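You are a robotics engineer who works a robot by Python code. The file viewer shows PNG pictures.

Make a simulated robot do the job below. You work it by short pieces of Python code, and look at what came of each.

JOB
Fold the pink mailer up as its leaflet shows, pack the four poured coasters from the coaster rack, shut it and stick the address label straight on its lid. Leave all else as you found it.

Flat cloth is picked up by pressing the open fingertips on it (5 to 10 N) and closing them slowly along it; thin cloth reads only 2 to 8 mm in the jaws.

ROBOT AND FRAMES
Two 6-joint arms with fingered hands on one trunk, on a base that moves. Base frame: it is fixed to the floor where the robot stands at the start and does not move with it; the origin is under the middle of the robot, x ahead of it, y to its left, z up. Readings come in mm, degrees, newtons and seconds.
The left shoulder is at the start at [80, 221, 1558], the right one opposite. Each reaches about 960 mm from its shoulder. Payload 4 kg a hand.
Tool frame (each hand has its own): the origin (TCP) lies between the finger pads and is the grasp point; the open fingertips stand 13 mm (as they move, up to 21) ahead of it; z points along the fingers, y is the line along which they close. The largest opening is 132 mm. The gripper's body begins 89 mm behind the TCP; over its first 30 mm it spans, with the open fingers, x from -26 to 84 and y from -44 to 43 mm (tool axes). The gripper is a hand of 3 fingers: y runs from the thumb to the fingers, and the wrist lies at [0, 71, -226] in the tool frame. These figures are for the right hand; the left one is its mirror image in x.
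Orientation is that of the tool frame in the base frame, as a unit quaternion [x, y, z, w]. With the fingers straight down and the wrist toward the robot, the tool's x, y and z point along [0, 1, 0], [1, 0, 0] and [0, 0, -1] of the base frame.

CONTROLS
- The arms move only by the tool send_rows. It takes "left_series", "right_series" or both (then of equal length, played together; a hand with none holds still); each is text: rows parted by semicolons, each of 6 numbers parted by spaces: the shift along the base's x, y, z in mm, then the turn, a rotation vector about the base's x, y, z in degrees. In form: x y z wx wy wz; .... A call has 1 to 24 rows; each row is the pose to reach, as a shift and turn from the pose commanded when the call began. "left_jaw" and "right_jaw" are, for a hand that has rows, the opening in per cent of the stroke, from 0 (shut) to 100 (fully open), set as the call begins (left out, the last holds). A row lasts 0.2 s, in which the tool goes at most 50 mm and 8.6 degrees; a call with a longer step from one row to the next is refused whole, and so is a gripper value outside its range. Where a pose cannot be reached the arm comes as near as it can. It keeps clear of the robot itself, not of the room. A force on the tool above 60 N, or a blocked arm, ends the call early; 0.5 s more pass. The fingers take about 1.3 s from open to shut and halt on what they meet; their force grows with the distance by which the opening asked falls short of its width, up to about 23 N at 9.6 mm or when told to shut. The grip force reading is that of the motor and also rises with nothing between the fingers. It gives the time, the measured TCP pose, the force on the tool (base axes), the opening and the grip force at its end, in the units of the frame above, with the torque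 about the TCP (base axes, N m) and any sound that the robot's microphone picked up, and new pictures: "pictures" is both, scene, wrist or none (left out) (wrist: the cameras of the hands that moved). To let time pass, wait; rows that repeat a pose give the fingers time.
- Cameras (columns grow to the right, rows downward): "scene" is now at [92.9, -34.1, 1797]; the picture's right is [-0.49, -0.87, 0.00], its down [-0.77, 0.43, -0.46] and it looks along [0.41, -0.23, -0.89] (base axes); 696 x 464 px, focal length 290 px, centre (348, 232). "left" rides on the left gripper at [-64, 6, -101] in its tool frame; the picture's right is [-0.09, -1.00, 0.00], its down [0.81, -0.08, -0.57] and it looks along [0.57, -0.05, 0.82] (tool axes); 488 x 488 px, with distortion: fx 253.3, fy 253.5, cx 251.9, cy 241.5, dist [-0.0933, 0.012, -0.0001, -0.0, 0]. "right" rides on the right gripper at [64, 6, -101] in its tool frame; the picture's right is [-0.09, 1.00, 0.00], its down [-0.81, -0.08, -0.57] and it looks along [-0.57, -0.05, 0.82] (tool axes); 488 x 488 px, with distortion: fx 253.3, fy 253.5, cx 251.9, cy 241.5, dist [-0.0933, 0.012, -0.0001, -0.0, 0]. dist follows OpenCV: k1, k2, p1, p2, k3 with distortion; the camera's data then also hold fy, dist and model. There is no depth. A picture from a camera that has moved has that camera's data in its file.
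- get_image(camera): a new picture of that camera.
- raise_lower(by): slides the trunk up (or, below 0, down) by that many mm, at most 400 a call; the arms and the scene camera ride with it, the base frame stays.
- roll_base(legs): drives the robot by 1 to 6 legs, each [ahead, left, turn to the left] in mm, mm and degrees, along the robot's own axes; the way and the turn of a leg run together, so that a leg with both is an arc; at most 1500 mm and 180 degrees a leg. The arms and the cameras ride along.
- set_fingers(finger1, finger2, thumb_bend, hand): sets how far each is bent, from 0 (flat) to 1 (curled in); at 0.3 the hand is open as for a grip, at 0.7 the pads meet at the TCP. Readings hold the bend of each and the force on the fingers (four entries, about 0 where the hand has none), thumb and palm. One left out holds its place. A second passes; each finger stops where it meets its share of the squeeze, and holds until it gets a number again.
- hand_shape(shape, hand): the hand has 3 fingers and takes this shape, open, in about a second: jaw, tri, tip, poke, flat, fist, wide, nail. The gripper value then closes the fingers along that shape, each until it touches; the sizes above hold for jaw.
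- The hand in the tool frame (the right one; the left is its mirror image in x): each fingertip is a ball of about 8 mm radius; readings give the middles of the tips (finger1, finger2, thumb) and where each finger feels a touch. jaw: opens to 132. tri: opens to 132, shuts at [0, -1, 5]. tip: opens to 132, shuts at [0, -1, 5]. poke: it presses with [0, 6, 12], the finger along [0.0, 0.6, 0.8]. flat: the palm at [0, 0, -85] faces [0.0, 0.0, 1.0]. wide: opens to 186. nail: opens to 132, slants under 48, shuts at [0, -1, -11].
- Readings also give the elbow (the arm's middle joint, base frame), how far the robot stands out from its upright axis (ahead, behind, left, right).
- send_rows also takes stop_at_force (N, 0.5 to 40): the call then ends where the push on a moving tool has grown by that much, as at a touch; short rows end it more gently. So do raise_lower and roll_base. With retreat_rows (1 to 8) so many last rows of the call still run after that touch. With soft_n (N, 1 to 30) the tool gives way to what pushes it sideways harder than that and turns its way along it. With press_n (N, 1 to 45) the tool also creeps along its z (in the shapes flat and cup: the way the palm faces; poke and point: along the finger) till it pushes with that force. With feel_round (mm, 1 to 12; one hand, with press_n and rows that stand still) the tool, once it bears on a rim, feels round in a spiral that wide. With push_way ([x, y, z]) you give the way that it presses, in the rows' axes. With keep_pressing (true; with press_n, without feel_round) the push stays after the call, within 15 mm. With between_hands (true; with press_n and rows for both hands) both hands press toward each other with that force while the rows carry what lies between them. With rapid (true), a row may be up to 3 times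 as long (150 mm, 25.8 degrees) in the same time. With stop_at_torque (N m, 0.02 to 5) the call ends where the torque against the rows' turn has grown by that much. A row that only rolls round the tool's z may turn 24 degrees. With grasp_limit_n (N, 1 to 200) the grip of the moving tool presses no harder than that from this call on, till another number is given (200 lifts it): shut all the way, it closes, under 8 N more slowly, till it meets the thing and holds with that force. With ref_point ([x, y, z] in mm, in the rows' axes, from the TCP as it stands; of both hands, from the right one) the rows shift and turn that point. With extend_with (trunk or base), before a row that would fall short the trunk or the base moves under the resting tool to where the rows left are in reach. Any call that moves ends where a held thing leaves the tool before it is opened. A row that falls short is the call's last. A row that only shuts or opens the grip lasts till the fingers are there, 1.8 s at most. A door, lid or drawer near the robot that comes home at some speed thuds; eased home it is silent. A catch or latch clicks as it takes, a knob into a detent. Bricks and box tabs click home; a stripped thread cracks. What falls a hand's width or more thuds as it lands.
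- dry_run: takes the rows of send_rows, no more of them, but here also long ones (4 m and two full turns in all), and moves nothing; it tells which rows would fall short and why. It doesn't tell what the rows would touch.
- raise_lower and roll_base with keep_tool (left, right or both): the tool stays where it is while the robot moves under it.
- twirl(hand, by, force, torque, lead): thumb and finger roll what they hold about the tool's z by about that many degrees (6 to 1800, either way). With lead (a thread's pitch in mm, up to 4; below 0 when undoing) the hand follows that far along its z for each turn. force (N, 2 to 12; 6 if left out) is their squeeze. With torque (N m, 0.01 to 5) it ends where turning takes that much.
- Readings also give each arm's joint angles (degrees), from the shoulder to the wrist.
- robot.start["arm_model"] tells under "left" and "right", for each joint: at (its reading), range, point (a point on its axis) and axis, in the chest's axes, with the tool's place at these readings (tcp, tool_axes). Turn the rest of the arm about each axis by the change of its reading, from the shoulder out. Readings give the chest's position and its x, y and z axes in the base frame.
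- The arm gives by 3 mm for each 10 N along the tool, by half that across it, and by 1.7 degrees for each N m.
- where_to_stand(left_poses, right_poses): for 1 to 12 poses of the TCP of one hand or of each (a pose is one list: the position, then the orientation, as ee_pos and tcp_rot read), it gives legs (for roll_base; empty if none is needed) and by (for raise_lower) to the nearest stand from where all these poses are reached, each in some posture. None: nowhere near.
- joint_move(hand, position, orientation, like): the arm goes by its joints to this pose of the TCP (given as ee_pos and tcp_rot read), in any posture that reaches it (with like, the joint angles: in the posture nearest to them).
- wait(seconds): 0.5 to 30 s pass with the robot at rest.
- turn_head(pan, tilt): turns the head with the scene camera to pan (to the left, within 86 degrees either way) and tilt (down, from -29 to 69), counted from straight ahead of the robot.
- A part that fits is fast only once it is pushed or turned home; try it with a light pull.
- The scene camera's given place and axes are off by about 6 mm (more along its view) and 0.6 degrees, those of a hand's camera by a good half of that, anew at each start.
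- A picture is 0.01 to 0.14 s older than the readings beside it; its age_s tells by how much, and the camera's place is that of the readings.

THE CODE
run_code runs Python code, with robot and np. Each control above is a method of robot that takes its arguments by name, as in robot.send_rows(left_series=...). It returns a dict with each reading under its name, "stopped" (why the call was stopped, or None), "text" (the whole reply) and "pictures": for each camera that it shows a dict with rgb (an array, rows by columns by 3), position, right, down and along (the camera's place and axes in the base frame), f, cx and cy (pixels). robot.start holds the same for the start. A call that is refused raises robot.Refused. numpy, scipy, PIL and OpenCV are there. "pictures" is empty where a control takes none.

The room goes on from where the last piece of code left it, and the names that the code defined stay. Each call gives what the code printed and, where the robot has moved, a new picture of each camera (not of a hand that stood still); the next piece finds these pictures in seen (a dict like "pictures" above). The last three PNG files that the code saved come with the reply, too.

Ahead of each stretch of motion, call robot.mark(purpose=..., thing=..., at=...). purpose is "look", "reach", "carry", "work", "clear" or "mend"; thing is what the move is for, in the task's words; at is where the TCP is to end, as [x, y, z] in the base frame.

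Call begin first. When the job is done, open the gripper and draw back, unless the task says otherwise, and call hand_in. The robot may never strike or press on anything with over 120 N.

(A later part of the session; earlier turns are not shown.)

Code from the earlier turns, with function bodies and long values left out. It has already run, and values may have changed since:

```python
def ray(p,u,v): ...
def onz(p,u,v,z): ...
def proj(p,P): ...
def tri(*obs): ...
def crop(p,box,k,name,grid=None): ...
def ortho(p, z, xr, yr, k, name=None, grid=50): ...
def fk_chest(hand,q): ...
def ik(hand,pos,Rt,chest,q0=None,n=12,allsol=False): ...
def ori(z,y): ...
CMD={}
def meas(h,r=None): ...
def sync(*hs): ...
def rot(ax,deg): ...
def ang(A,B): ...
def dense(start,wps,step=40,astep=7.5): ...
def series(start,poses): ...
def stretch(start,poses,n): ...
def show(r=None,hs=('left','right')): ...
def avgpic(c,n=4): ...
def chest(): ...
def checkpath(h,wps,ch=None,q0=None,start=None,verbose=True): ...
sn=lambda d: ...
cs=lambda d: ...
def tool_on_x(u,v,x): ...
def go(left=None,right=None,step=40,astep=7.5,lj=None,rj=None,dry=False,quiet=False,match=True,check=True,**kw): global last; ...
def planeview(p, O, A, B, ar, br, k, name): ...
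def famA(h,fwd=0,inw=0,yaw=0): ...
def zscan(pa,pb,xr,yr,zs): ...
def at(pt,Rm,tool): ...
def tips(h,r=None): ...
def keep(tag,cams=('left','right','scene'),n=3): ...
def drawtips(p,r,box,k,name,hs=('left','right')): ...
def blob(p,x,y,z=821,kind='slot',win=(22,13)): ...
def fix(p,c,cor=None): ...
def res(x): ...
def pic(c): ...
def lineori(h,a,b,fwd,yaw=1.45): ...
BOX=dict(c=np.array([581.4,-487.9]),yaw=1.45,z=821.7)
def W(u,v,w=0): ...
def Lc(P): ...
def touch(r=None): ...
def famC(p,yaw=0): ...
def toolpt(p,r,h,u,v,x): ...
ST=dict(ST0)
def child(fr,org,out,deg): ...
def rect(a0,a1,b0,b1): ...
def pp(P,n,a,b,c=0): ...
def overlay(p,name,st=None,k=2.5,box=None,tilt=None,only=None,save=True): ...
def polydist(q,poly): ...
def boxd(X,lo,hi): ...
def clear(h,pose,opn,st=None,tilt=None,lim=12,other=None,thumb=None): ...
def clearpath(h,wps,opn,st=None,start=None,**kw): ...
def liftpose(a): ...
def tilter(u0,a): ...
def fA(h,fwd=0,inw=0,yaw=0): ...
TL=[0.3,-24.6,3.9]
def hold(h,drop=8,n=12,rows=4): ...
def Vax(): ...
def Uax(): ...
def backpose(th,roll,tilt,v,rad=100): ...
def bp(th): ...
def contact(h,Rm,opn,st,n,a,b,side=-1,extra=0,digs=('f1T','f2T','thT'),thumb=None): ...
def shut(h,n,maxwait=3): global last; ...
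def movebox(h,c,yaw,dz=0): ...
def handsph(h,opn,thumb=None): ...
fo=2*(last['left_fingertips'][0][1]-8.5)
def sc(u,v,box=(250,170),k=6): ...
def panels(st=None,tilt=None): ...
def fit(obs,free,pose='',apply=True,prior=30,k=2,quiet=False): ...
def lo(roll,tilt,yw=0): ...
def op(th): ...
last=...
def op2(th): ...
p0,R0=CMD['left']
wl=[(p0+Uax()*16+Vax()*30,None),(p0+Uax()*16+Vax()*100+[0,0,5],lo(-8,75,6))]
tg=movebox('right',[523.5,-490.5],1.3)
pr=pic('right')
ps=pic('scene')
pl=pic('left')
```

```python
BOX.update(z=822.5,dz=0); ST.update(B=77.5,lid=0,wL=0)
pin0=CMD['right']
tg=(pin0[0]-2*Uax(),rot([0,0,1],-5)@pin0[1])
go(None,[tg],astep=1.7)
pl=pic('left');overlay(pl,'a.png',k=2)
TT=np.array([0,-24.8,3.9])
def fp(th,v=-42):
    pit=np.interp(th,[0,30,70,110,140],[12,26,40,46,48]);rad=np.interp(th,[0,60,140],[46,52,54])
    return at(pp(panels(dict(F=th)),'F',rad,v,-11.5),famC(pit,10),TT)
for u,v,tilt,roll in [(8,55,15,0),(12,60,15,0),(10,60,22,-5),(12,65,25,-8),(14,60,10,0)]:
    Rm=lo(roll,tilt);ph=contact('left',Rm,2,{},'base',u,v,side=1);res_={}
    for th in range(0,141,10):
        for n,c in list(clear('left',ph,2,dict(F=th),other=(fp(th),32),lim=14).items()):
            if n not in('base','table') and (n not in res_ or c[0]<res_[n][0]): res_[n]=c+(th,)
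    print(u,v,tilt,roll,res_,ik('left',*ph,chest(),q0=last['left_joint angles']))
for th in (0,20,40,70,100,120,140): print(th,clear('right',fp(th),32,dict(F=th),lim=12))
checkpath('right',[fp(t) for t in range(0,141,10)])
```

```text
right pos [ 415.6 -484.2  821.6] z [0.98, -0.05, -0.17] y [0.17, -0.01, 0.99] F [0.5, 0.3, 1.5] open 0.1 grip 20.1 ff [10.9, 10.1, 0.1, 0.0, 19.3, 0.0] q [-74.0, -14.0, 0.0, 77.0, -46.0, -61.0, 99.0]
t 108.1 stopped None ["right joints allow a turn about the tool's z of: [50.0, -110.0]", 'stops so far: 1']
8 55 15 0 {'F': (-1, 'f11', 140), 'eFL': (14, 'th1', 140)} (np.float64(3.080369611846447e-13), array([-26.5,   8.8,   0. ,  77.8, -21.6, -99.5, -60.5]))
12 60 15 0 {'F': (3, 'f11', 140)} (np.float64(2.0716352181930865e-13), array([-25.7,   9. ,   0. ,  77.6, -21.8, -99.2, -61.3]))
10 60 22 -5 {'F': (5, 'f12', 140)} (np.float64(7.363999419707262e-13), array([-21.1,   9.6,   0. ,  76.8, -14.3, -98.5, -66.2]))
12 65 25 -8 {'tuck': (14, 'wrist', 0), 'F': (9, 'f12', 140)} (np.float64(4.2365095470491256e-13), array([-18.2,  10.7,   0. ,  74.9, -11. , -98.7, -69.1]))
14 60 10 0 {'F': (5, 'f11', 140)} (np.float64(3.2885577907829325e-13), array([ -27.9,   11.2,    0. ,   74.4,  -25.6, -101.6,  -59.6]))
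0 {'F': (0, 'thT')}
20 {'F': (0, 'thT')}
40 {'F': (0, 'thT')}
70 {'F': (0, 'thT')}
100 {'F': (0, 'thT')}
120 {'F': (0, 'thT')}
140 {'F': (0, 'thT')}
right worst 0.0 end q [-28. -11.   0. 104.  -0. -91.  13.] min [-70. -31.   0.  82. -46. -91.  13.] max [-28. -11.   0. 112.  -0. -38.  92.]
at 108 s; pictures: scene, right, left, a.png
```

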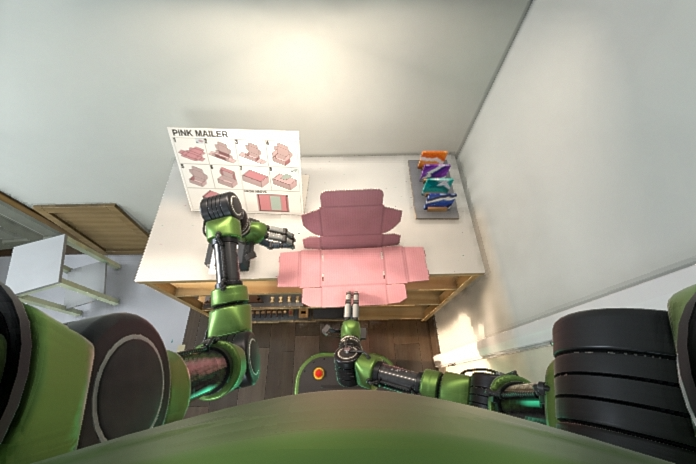

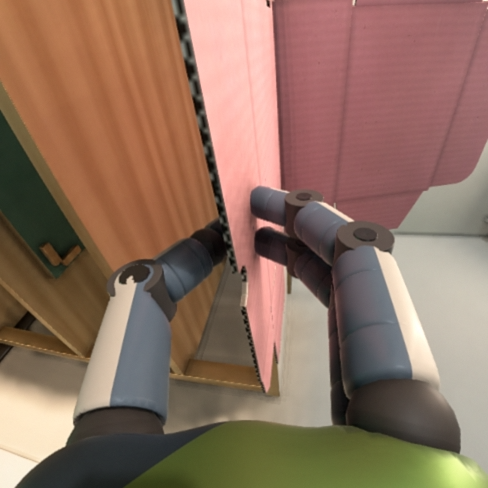

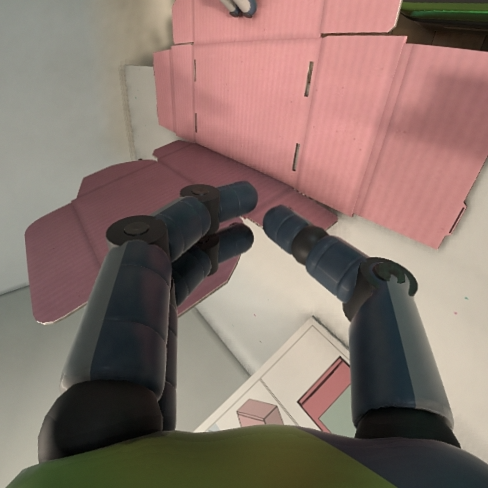

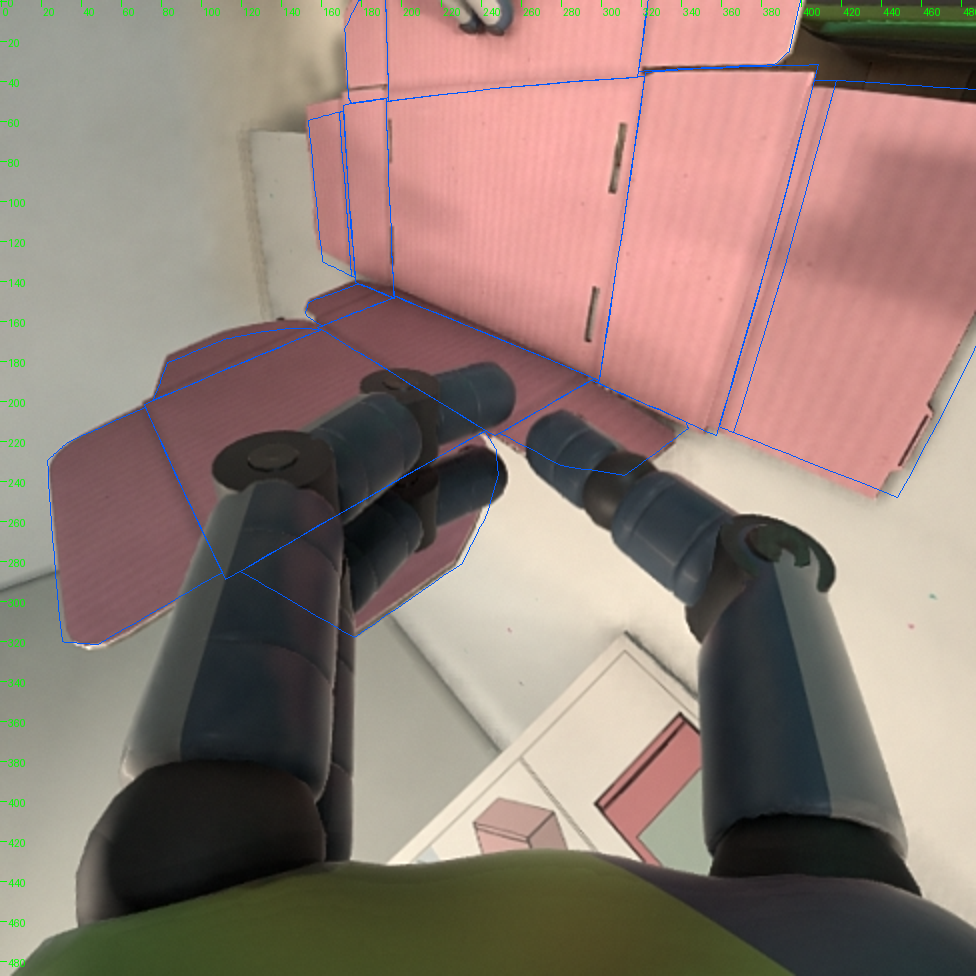

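```python
fit([(pl,'base',-49,102,621,123),(pl,'base',-22,102,612,193),(pl,'base',20,102,595,287),(pl,'base',47,102,588,342),(pl,'base',-49,-102,390,119),(pl,'base',-22,-102,391,163),(pl,'base',20,-102,391,226),(pl,'base',47,-102,392,264),(pl,'iL',66,60.5,878,496),(pl,'oL',69.5,-68,814,71)],[],pose='x y yaw')
RLh=lo(-5,20)
ph=contact('left',RLh,2,{},'base',10,58,side=1)
wl=[(ph[0]+[0,25,55],RLh),(ph[0]+[0,0,9],RLh,25)]
clearpath('left',wl,2,other=(CMD['right'],2))
robot.mark(purpose='reach',thing='pink mailer floor (hold down)',at=list(ph[0]))
go(wl,None,quiet=True)
robot.mark(purpose='work',thing='pink mailer floor (hold down)',at=list(ph[0]))
hold('left',7,n=20,rows=5); print(Lc(tips('left')),last['left_fingertips']);touch()
```

```text
{} {'c': [521.2, -487.5], 'yaw': 2.6, 'z': 822.5, 'pitch': 0, 'roll': -0.0, 'dz': 0} res [1.  0.8 1.6 1.7 0.9 0.6 0.3 0.5 1.5 1.7]
left clear {'base': (9, 'thT', 18), 'table': (11, 'thT', 18)} of 19
left pos [ 528.  -432.   834.8] z [-0.06, -0.34, -0.94] y [0.07, -0.94, 0.34] F [-2.8, 2.7, 18.3] open 3.5 grip 4.4 ff [0.0, 9.4, 0.0, 0.0, 10.1, 0.1] q [-22.0, 10.0, 0.0, 76.0, -16.0, -98.0, -66.0]
t 111.6 stopped None ["left joints allow a turn about the tool's z of: [100.0, -50.0]", 'stops so far: 1']
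[[-3.1 47.5 11.1]
 [21.9 46.2 10.4]
 [ 8.6 58.6 11.7]] [[-12.3, 6.4, 4.6], [12.6, 8.1, 3.9], [-0.7, -3.5, -0.6]]
['left_touch: [-, [16.1, 5.3, 12.2], [5.2, -1.6, 9.2]]', 'right_touch: [[11.8, 2.7, 5.7], [-12.4, 2.6, 4.6], [0.7, -1.5, 2.9]]']
at 112 s; pictures: scene, left
```

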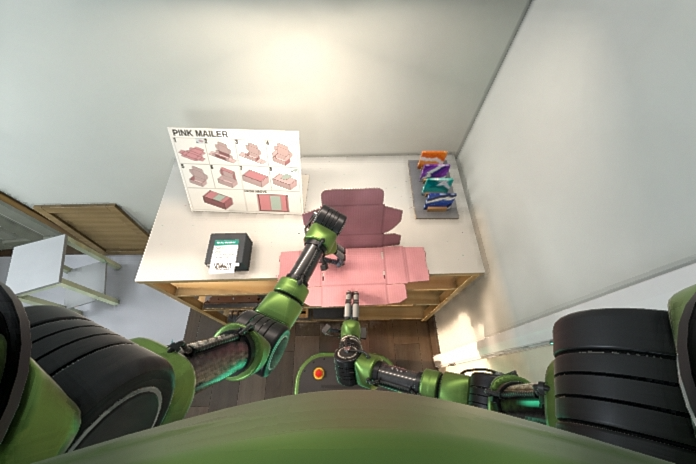

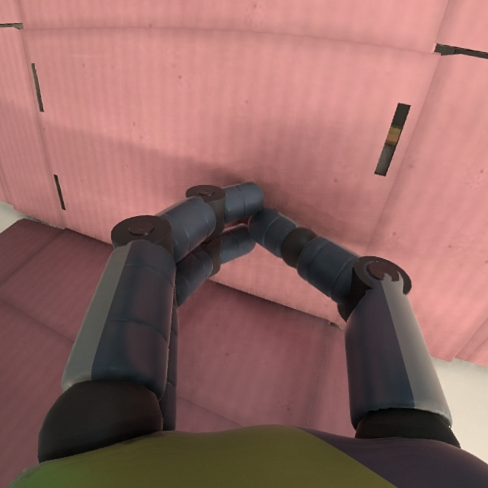

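```python
def fp(th,v=-32):
    pit=np.interp(th,[0,30,70,110,140],[12,24,38,45,47]);rad=np.interp(th,[0,60,140],[50,53,54])
    return at(pp(panels(dict(F=th)),'F',rad,v,-11.5),famC(pit,np.interp(th,[0,60],[2,8])),TT)
robot.mark(purpose='work',thing='pink mailer front wall (fold up)',at=list(fp(138)[0]))
go(None,[(None,None),(None,None),(CMD['right'][0]-Vax()*18+[-2,0,3],None),fp(-6,-30)]+[fp(t) for t in (4,14,25,36,48,60,72,84,95,105,115)],rj=25,step=20)
print(last['right_fingertips']);show(hs=['left']);ST.update(F=113)
pl=pic('left');pr=pic('right');overlay(pl,'a.png',k=2);overlay(pr,'b.png',k=2)
```

```text
right pos [ 483.2 -521.   898.2] z [0.69, 0.14, -0.71] y [0.7, 0.13, 0.7] F [-3.3, 0.9, 0.2] open 29.8 grip 0.0 ff [0.1, 0.1, 0.1, 0.1, 3.2, 0.1] q [-33.0, -15.0, 0.0, 109.0, -1.0, -89.0, 22.0]
t 116.4 stopped None ["right joints allow a turn about the tool's z of: [130.0, -200.0]", 'stops so far: 1']
[[12.3, 23.7, 5.1], [-11.5, 24.0, 5.8], [0.8, -21.1, 2.8]]
left pos [ 531.4 -434.1  833.2] z [-0.05, -0.35, -0.94] y [0.07, -0.94, 0.34] F [2.6, -0.2, 17.9] open 4.7 grip 4.8 ff [0.0, 12.8, 0.0, 0.1, 6.9, 0.1] q [-23.0, 10.0, 0.0, 76.0, -16.0, -98.0, -66.0]
t 116.4 stopped None ["right joints allow a turn about the tool's z of: [130.0, -200.0]", 'stops so far: 1']
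at 116 s; pictures: scene, right, a.png, b.png
```

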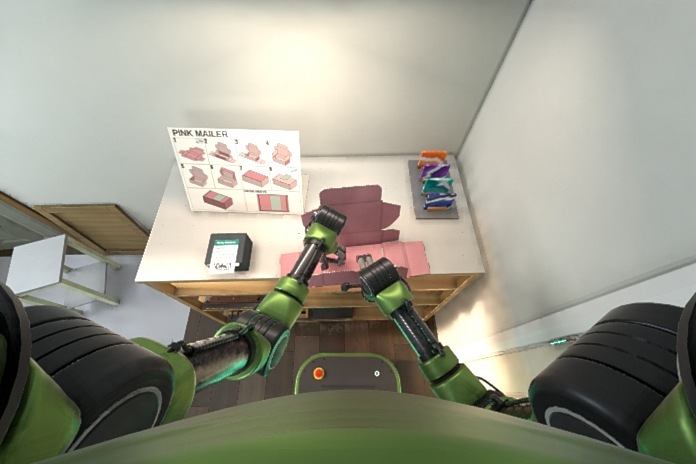

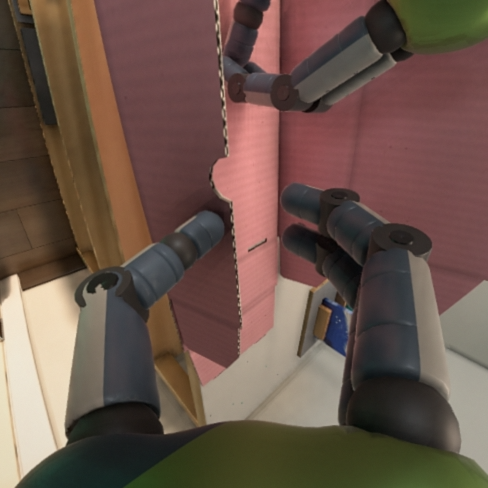

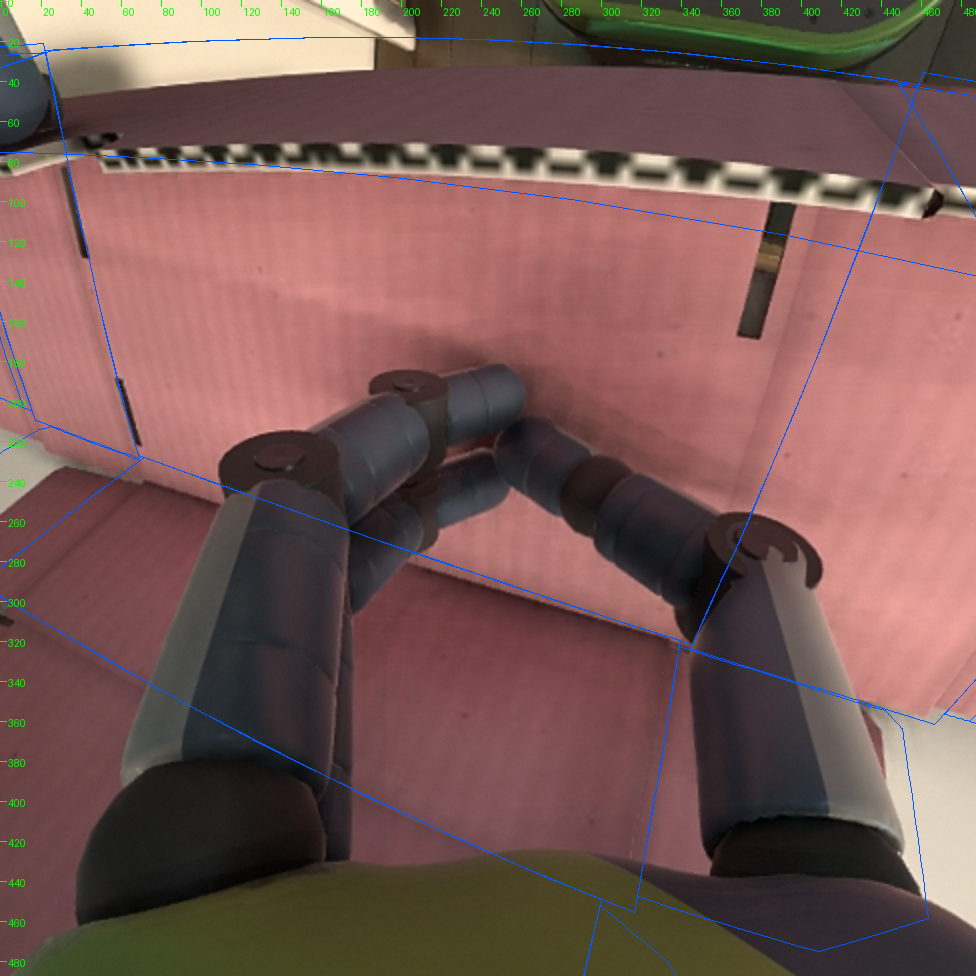

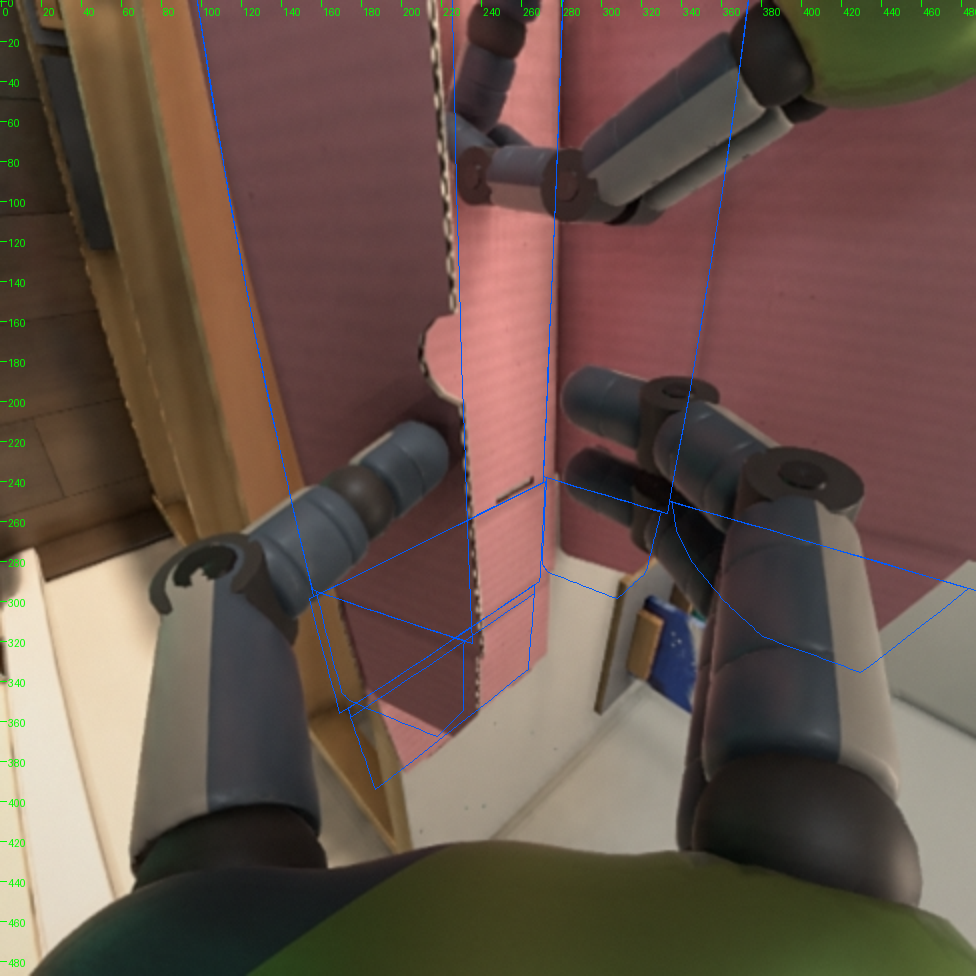

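```python
fit([(pl,'base',-22,102,749,337),(pl,'base',-22,-102,85,257),(pl,'base',20,-102,119,379),(pl,'base',47,-102,138,445),(pl,'F',68,104,930,212),(pl,'F',68,11,103,165),(pr,'F',68,11,452,312),(pr,'F',68,-11,466,403),(pr,'base',47,-102,532,481),(pr,'base',20,-102,497,502),(pr,'iR',66,60.5,547,655)],['F'],pose='x y yaw')
print(Lc(tips('right')),Lc(tips('left')))
for th in (130,140,145): print(th,clear('left',meas('left'),4,dict(F=th),other=(fp(th),32),lim=14))
```

```text
{'F': 107.7} {'c': [529.2, -493.4], 'yaw': 5.7, 'z': 822.5, 'pitch': 0, 'roll': -0.0, 'dz': 0} res [2.7 0.3 1.4 1.3 1.  6.1 9.4 5.2 2.1 1.3 0.8]
[[-29.3  -8.8  88.8]
 [-26.4 -32.5  88.4]
 [-61.6 -23.2  58.9]] [[-4.9 51.5  9.4]
 [20.1 49.2  8.9]
 [ 7.5 62.3 10.1]]
130 {'base': (-6, 'thT'), 'F': (9, 'f11'), 'table': (-3, 'thT')}
140 {'base': (-6, 'thT'), 'F': (1, 'f11'), 'table': (-3, 'thT')}
145 {'base': (-6, 'thT'), 'F': (-1, 'f11'), 'eFL': (13, 'th1'), 'table': (-3, 'thT')}
at 116 s; pictures: none, as the robot has not moved
```

```python
go(None,[fp(t,-24) for t in (118,124,130,136,142,148,154)],step=8,stop_at_force=5.5)
print(Lc(tips('right'))); show(hs=['left']);ST.update(F=140)
pl=pic('left');pr=pic('right');overlay(pl,'a.png',k=2);overlay(pr,'b.png',k=2)
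```

```text
right pos [ 511.6 -517.7  890.7] z [0.66, 0.17, -0.73] y [0.71, 0.17, 0.68] F [-3.4, -1.4, 1.7] open 32.4 grip 0.0 ff [0.0, 0.0, 0.0, 0.1, 3.0, 0.1] q [-29.0, -11.0, 0.0, 105.0, -0.0, -91.0, 15.0]
t 118.6 stopped stopped in row 7 (right hand): the force on the tool changed by as much as was asked; the commanded pose now lies on the row's line, as far along as the tool got ["right joints allow a turn about the tool's z of: [140.0, -190.0]", 'stops so far: 1', "stopped in row 7 (right hand): the force on the tool changed by as much as was asked; the commanded pose now lies on the row's line, as far along as the tool got"]
[[ -1.1  -7.3  80.7]
 [  3.1 -30.8  80.2]
 [-35.2 -24.7  47.5]]
left pos [ 531.8 -433.6  833.3] z [-0.05, -0.35, -0.94] y [0.07, -0.94, 0.34] F [2.0, -0.1, 19.6] open 2.6 grip 2.6 ff [0.1, 10.3, 0.1, 0.0, 10.4, 0.0] q [-22.0, 10.0, 0.0, 76.0, -16.0, -98.0, -66.0]
t 118.6 stopped stopped in row 7 (right hand): the force on the tool changed by as much as was asked; the commanded pose now lies on the row's line, as far along as the tool got ["right joints allow a turn about the tool's z of: [140.0, -190.0]", 'stops so far: 1', "stopped in row 7 (right hand): the force on the tool changed by as much as was asked; the commanded pose now lies on the row's line, as far along as the tool got"]
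at 119 s; pictures: scene, right, a.png, b.png
```

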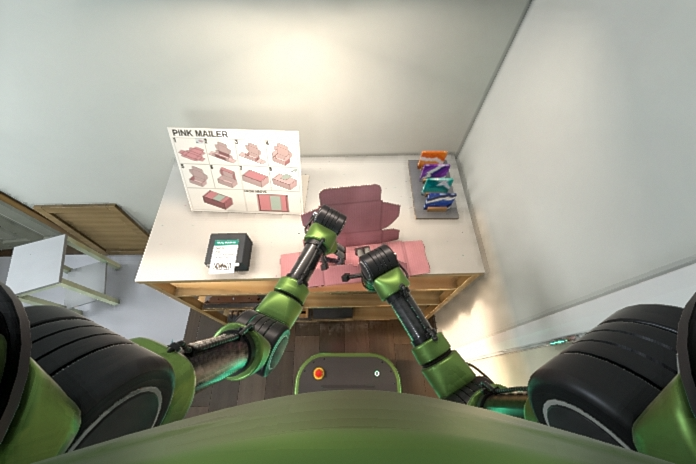

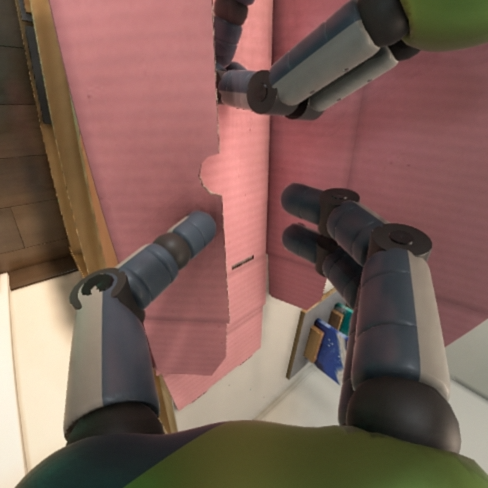

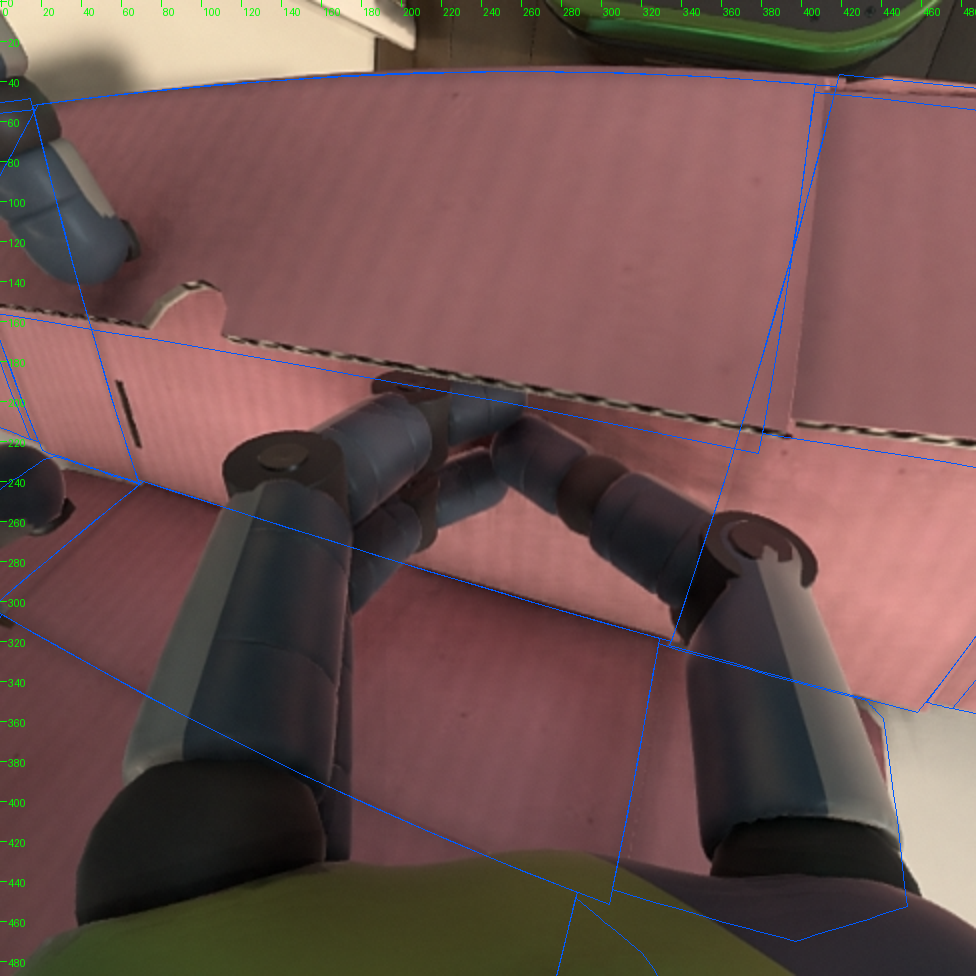

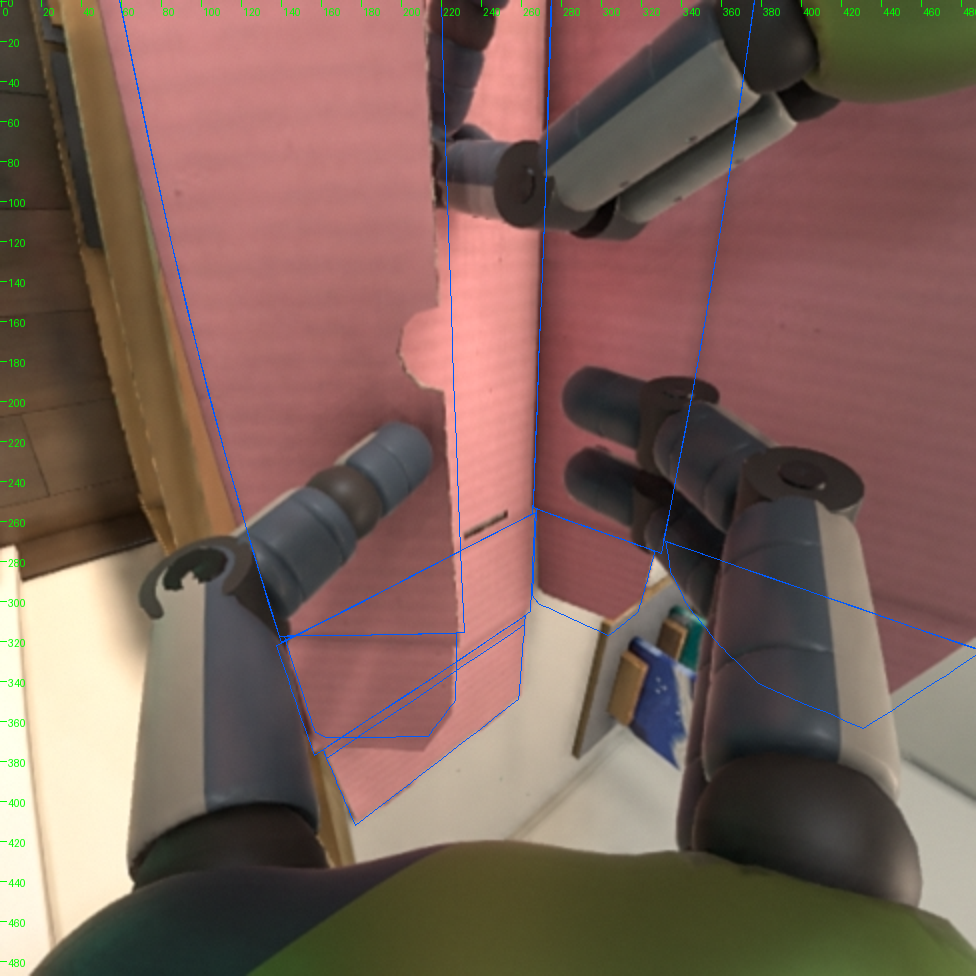

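```python
ST.update(F=80)
def ro(roll,tilt,yw=0): return rot([0,0,1],yw)@rot(Vax(),-roll)@fA('right',0,tilt)
def earpose(h,n,th,st={},hgt=33,rad=47,Rm=None):
    Rm=(ro(0,63) if h=='right' else lo(0,63)) if Rm is None else Rm
    return contact(h,Rm,2,{**st,n:th},n,rad,hgt,extra=-1)
for n,wall in (('eFR','F'),('eBR','B')):
    for th,wa in ((0,80),(30,88),(60,86),(90,80),(115,76),(135,73)):
        st={wall:wa-(3 if wall=='B' else 0)}
        ps_=earpose('right',n,th,st);print(n,th,Lc(ps_[0]),clear('right',ps_,2,{**st,n:th},other=(meas('left'),4),lim=9))
e0=earpose('right','eFR',0)
wr=[fp(120,-24),fp(100,-24),fp(78,-24),(W(-112,-45,85),famC(42,14)),(W(-120,-120,60),ro(0,55,-35)),(e0[0]-Uax()*16,e0[1])]
clearpath('right',wr[3:],32,start=wr[2],other=(meas('left'),4));checkpath('right',wr)
```

```text
eFR 0 [ -95.6 -158.    26.6] {'eFR': (-3, 'f22')}
eFR 30 [ -66.1 -157.6   29.6] {'eFR': (1, 'f2T'), 'oR': (7, 'th2'), 'sR': (6, 'th2'), 'iR': (6, 'th1')}
eFR 60 [ -45.8 -144.7   31.5] {'eFR': (1, 'f2T'), 'oR': (8, 'th2'), 'sR': (8, 'th1'), 'iR': (8, 'th1')}
eFR 90 [ -37.7 -122.7   36.8] {'eFR': (1, 'f2T')}
eFR 115 [ -16.2 -101.8   39.6] {'eFR': (1, 'f1T')}
eFR 135 [-24.3 -86.1  39.8] {'eFR': (1, 'f1T')}
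eBR 0 [  97.1 -158.    25.6] {'eBR': (-5, 'f12'), 'table': (5, 'th2')}
eBR 30 [  67.9 -157.6   30.2] {'eBR': (1, 'f1T'), 'oR': (7, 'th2'), 'sR': (7, 'th2'), 'iR': (7, 'th1')}
eBR 60 [  47.7 -144.7   33.1] {'eBR': (1, 'f1T')}
eBR 90 [  15.9 -122.7   38.8] {'eBR': (1, 'f2T')}
eBR 115 [  18.5 -101.8   41.6] {'eBR': (1, 'f2T')}
eBR 135 [ 26.6 -86.1  41.3] {'eBR': (1, 'f2T')}
right clear {'F': (9, 'thT', 0), 'eFR': (11, 'f2T', 16)} of 22
right worst 0.0 end q [  24.   -4.    0.   82.   20.  -90. -121.] min [ -36.  -30.    0.   82.   -4.  -90. -121.] max [ 24.  -4.   0. 118.  20. -77.  23.]
at 119 s; pictures: none, as the robot has not moved
```

```python
def earpose(h,n,th,wa=None,hgt=34,rad=46,Rm=None,off=0):
    Rm=(ro(0,63) if h=='right' else lo(0,63)) if Rm is None else Rm
    wall=n[1];wa=ST[wall] if wa is None else wa
    P=panels({n:th,wall:wa});N=P[n][0][3];sup=12*abs(Rm[:,0]@N)+11.5+off
    return at(pp(P,n,rad,hgt,-sup),Rm,[0,0,4])
def eararc(h,n,rest,end=142):
    T=[0,15,30,45,60,75,90,105,120,132,end]
    return [earpose(h,n,t,rest+np.interp(t,[0,15,45,90,135],[4,9,7,0,-5]),hgt=np.interp(t,[0,90],[36,30])) for t in T]
e0=earpose('right','eFR',0,off=14,hgt=38)
wr=[fp(120,-24),fp(100,-24),fp(78,-24),(W(-112,-45,85),famC(42,14)),(W(-122,-120,62),ro(0,55,-35)),e0]
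robot.mark(purpose='clear',thing='pink mailer front wall',at=list(wr[3][0]))
go(None,wr[:3],quiet=True)
robot.mark(purpose='reach',thing='pink mailer front right ear',at=list(e0[0]))
go(None,wr[3:],rj=2,astep=8)
pl=pic('left');pr=pic('right');overlay(pl,'a.png',k=2);overlay(pr,'b.png',k=2)
```

```text
right pos [ 437.5 -657.   852.4] z [-0.08, 0.89, -0.44] y [-0.04, 0.44, 0.9] F [0.4, -0.1, -0.3] open 3.4 grip 0.0 ff [0.0, 0.2, 0.1, 0.1, 0.0, 0.0] q [23.0, -4.0, 0.0, 84.0, 21.0, -91.0, -120.0]
t 123.5 stopped None ["right joints allow a turn about the tool's z of: [40.0, -50.0]", 'stops so far: 1']
at 124 s; pictures: scene, right, a.png, b.png
```

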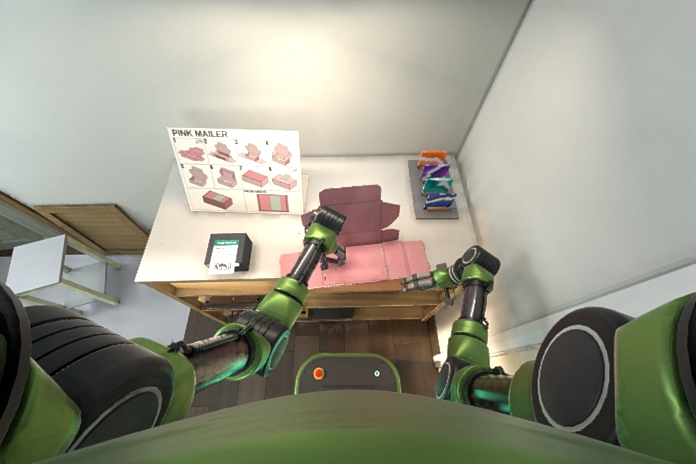

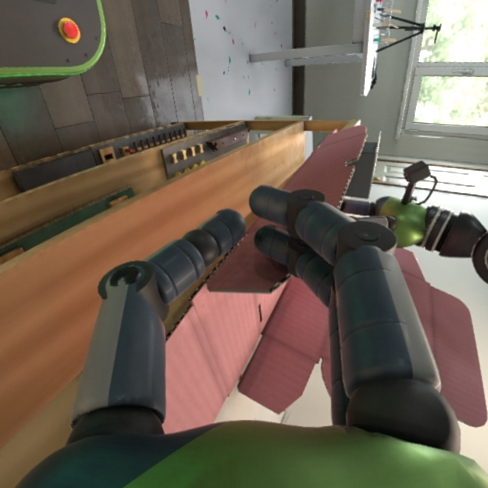

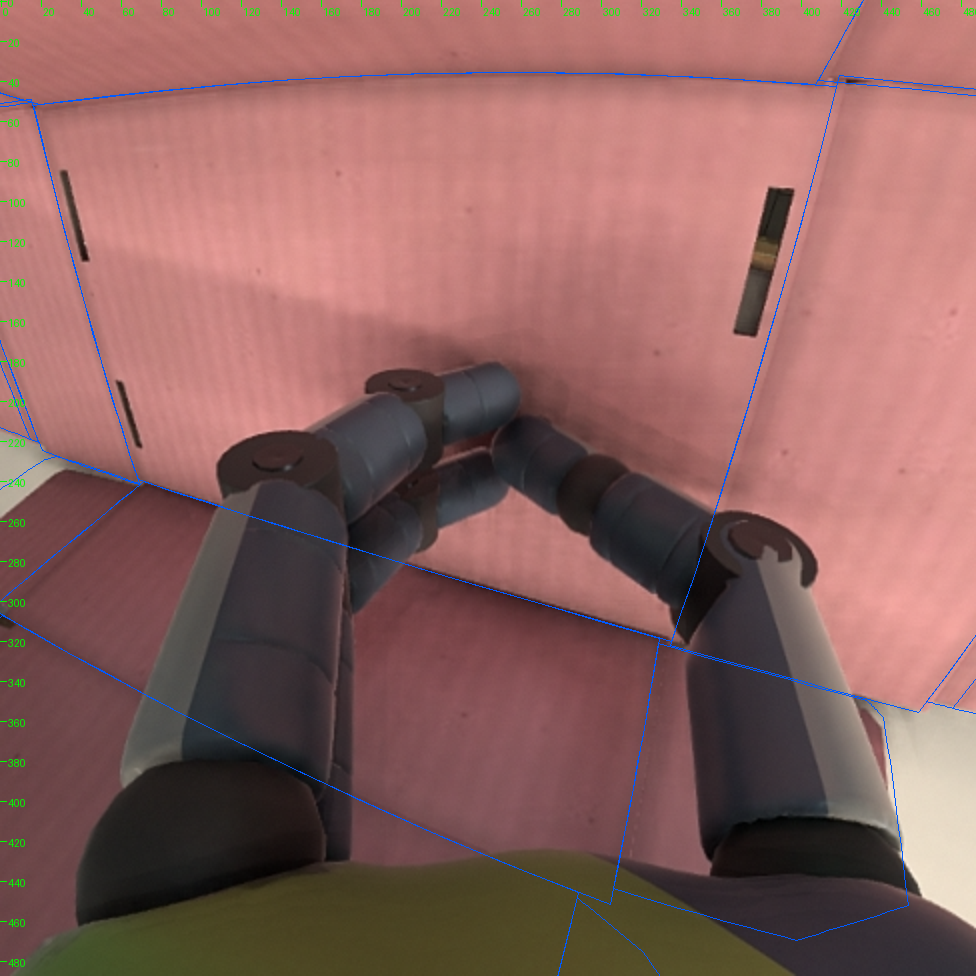

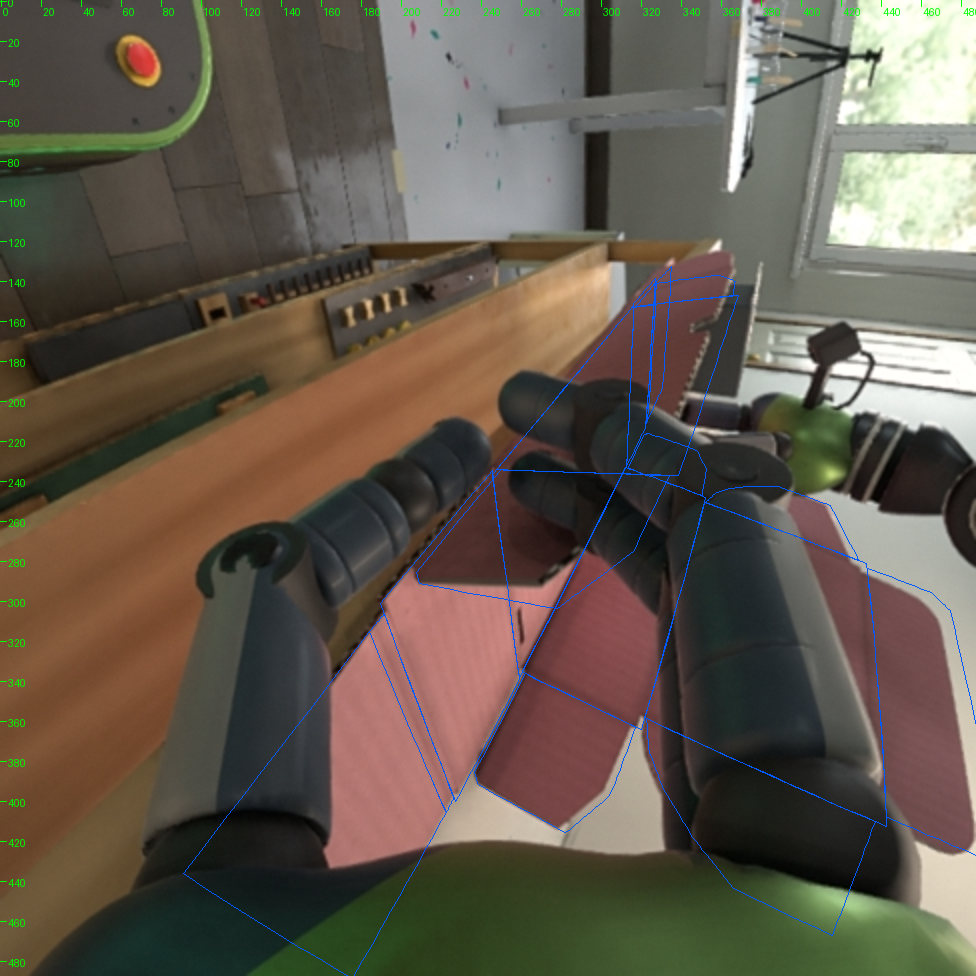

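```python
fit([(pr,'eFR',62,50,541,585),(pr,'eFR',62,6,417,580),(pr,'F',68,11,717,318),(pr,'F',68,-11,708,334),(pr,'eBR',62,50,560,828),(pr,'eBR',62,6,478,783),(pr,'eBR',38,63,604,792),(pr,'tuck',48,-92,945,853),(pr,'tuck',60,80,940,622),(pr,'base',47,-102,521,641),(pr,'base',20,-102,520,609),(pl,'base',-22,102,746,335),(pl,'base',-49,102,781,189),(pl,'base',-22,-102,85,260),(pl,'base',-49,-102,63,171),(pl,'base',20,-102,120,381),(pl,'base',47,-102,139,447)],['F','B','lid','eFR','eBR'],pose='x y yaw')
overlay(pr,'b.png',k=2); print(Lc(tips('right')))
```

```text
{'F': 67.4, 'B': 68.9, 'lid': 6.1, 'eFR': -1.0, 'eBR': -1.9} {'c': [529.8, -491.8], 'yaw': 6.4, 'z': 822.5, 'pitch': 0, 'roll': -0.0, 'dz': 0} res [3.5 1.4 0.7 1.1 3.1 1.2 3.3 5.  3.8 3.  2.4 2.  1.6 0.9 1.3 0.7 0.5]
[[-121.6 -145.8   35. ]
 [ -98.  -145.4   35.4]
 [-110.7 -155.    19.3]]
at 124 s; pictures: b.png
```

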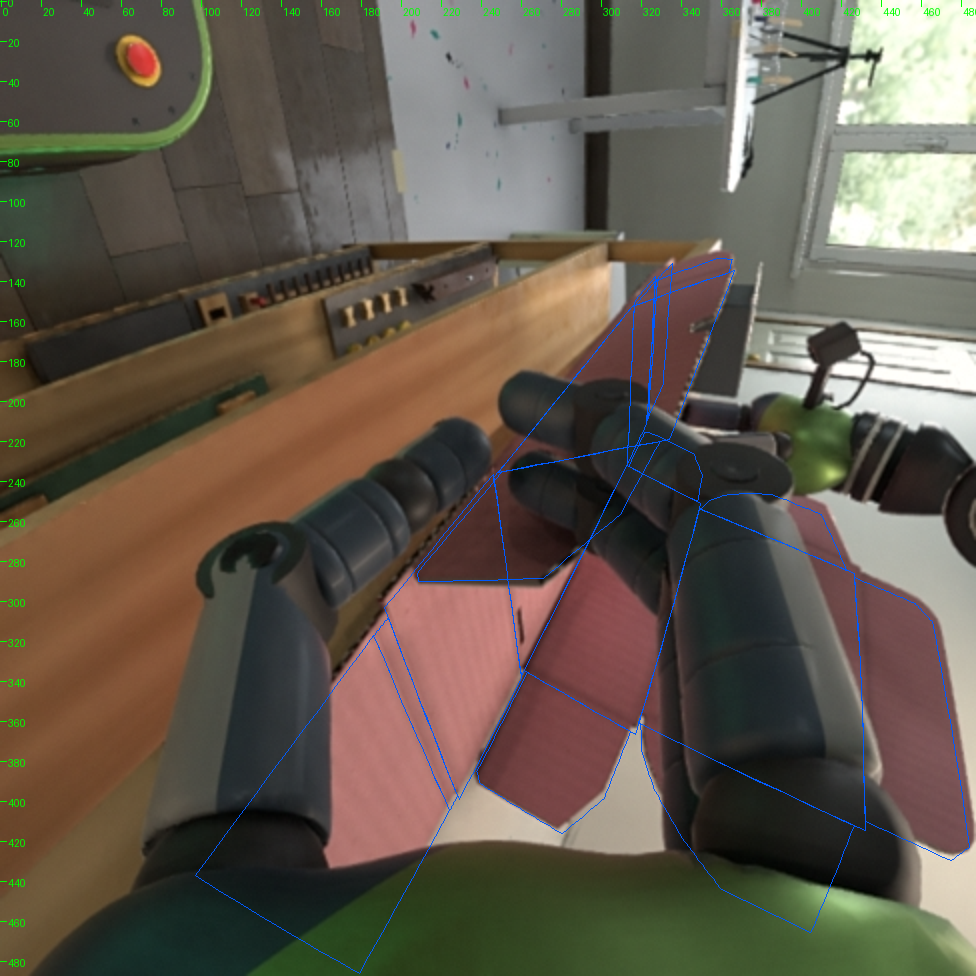

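```python
ST.update(F=67.5,B=72.5,lid=2.5,eFR=0,eBR=0)
def eararc(h,n,rest,end=142,tilt=60):
    T=[0,15,30,45,60,75,90,105,120,132,end];Rm=ro(0,tilt) if h=='right' else lo(0,tilt)
    return [earpose(h,n,t,rest+np.interp(t,[0,15,45,90,135],[4,10,8,0,-5]),hgt=np.interp(t,[0,45,90,135],[40,34,24,22]),Rm=Rm) for t in T],T
arc,T=eararc('right','eFR',67.5)
for a_,t in zip(arc,T): print(t,Lc(a_[0]),clear('right',a_,2,{'eFR':t,'F':67.5+np.interp(t,[0,15,45,90,135],[4,10,8,0,-5])},other=(meas('left'),4),lim=7))
robot.mark(purpose='work',thing='pink mailer front right ear (fold in)',at=list(arc[-2][0]))
go(None,arc[:-2],step=20); ST.update(eFR=120)
pr=pic('right');overlay(pr,'b.png',dict(F=64),k=2)
```

```text
0 [-100.7 -153.5   32.7] {'eFR': (-7, 'f22')}
15 [ -84.4 -157.8   36.9] {'eFR': (-4, 'f22')}
30 [ -70.5 -158.1   38. ] {'eFR': (-3, 'f22')}
45 [ -56.8 -153.9   39.6] {'eFR': (-3, 'f2T')}
60 [ -45.5 -145.4   40.5] {'eFR': (-3, 'f2T')}
75 [ -37.3 -133.3   41.5] {'eFR': (-3, 'f2T')}
90 [ -33.  -119.    41.8] {'eFR': (-3, 'f1T')}
105 [ -31.9 -109.4   43. ] {'eFR': (-2, 'f1T')}
120 [-32.7 -99.1  43.4] {'eFR': (-1, 'f1T')}
132 [-34.9 -90.5  43. ] {'eFR': (0, 'f1T')}
142 [-37.4 -83.5  41.8] {'eFR': (1, 'f1T')}
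right pos [ 508.7 -593.7  864.2] z [-0.09, 0.86, -0.49] y [-0.06, 0.49, 0.87] F [0.8, -2.3, 0.0] open 3.6 grip 0.1 ff [0.9, 0.0, 0.0, 0.1, 0.1, 0.1] q [9.0, 3.0, 0.0, 79.0, 20.0, -87.0, -107.0]
t 125.8 stopped None ["right joints allow a turn about the tool's z of: [50.0, -60.0]", 'stops so far: 1']
at 126 s; pictures: scene, right, b.png
```

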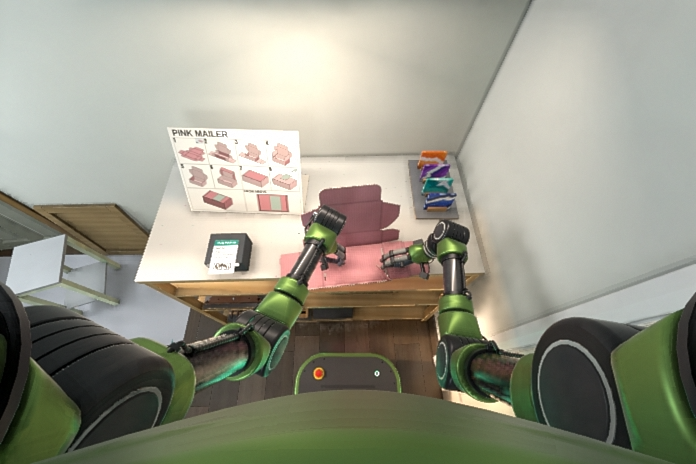

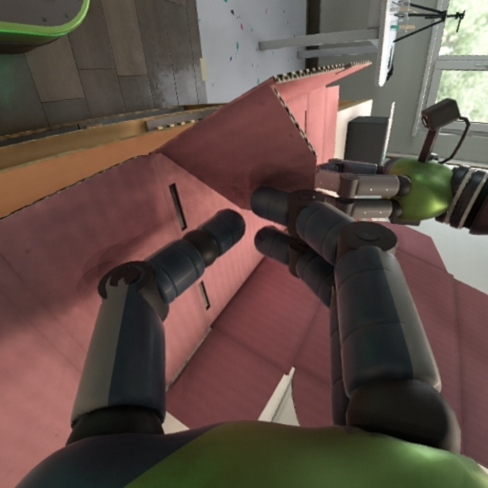

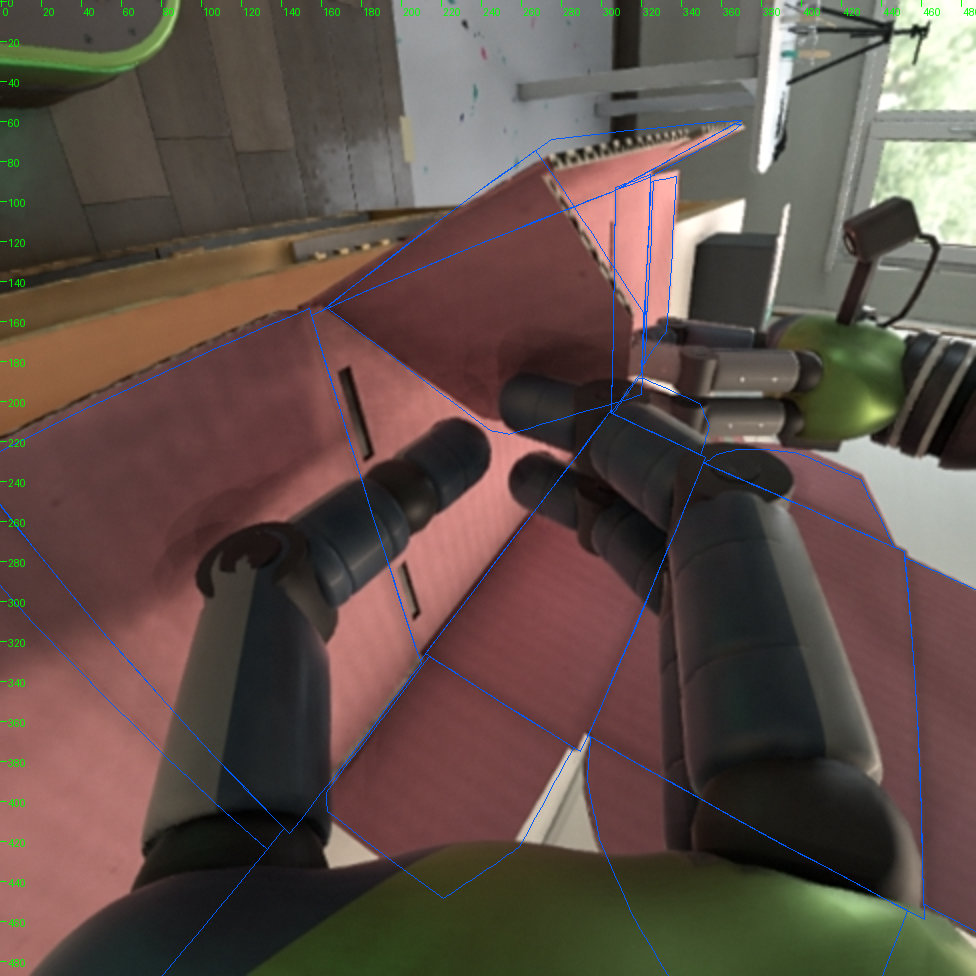

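```python
R60=ro(0,60)
arc2=[earpose('right','eFR',t,64,hgt=22,Rm=R60,rad=r_) for t,r_ in ((130,47),(138,48),(146,49),(154,50),(162,50))]
print([clear('right',a_,2,dict(eFR=t,F=64),other=(meas('left'),4),lim=7) for a_,t in zip(arc2,(130,138,146,154,162))])
go(None,arc2,step=8,stop_at_force=2.5); print(Lc(tips('right')))
pr=pic('right');overlay(pr,'b.png',dict(F=62,eFR=140),k=2)
```

```text
[{'eFR': (0, 'f1T')}, {'eFR': (0, 'f1T')}, {'eFR': (1, 'f1T')}, {'eFR': (1, 'f1T')}, {'eFR': (2, 'f1T')}]
right pos [ 497.1 -562.9  858.5] z [-0.08, 0.87, -0.49] y [-0.05, 0.49, 0.87] F [0.5, 0.4, 0.0] open 3.3 grip 0.0 ff [0.4, 0.0, 0.0, 0.0, 0.0, 0.1] q [4.0, 0.0, 0.0, 82.0, 20.0, -85.0, -103.0]
t 128.1 stopped None ["right joints allow a turn about the tool's z of: [60.0, -60.0]", 'stops so far: 1']
[[-52.3 -56.   41.2]
 [-28.5 -58.   41. ]
 [-41.  -68.6  25.5]]
at 128 s; pictures: scene, right, b.png
```

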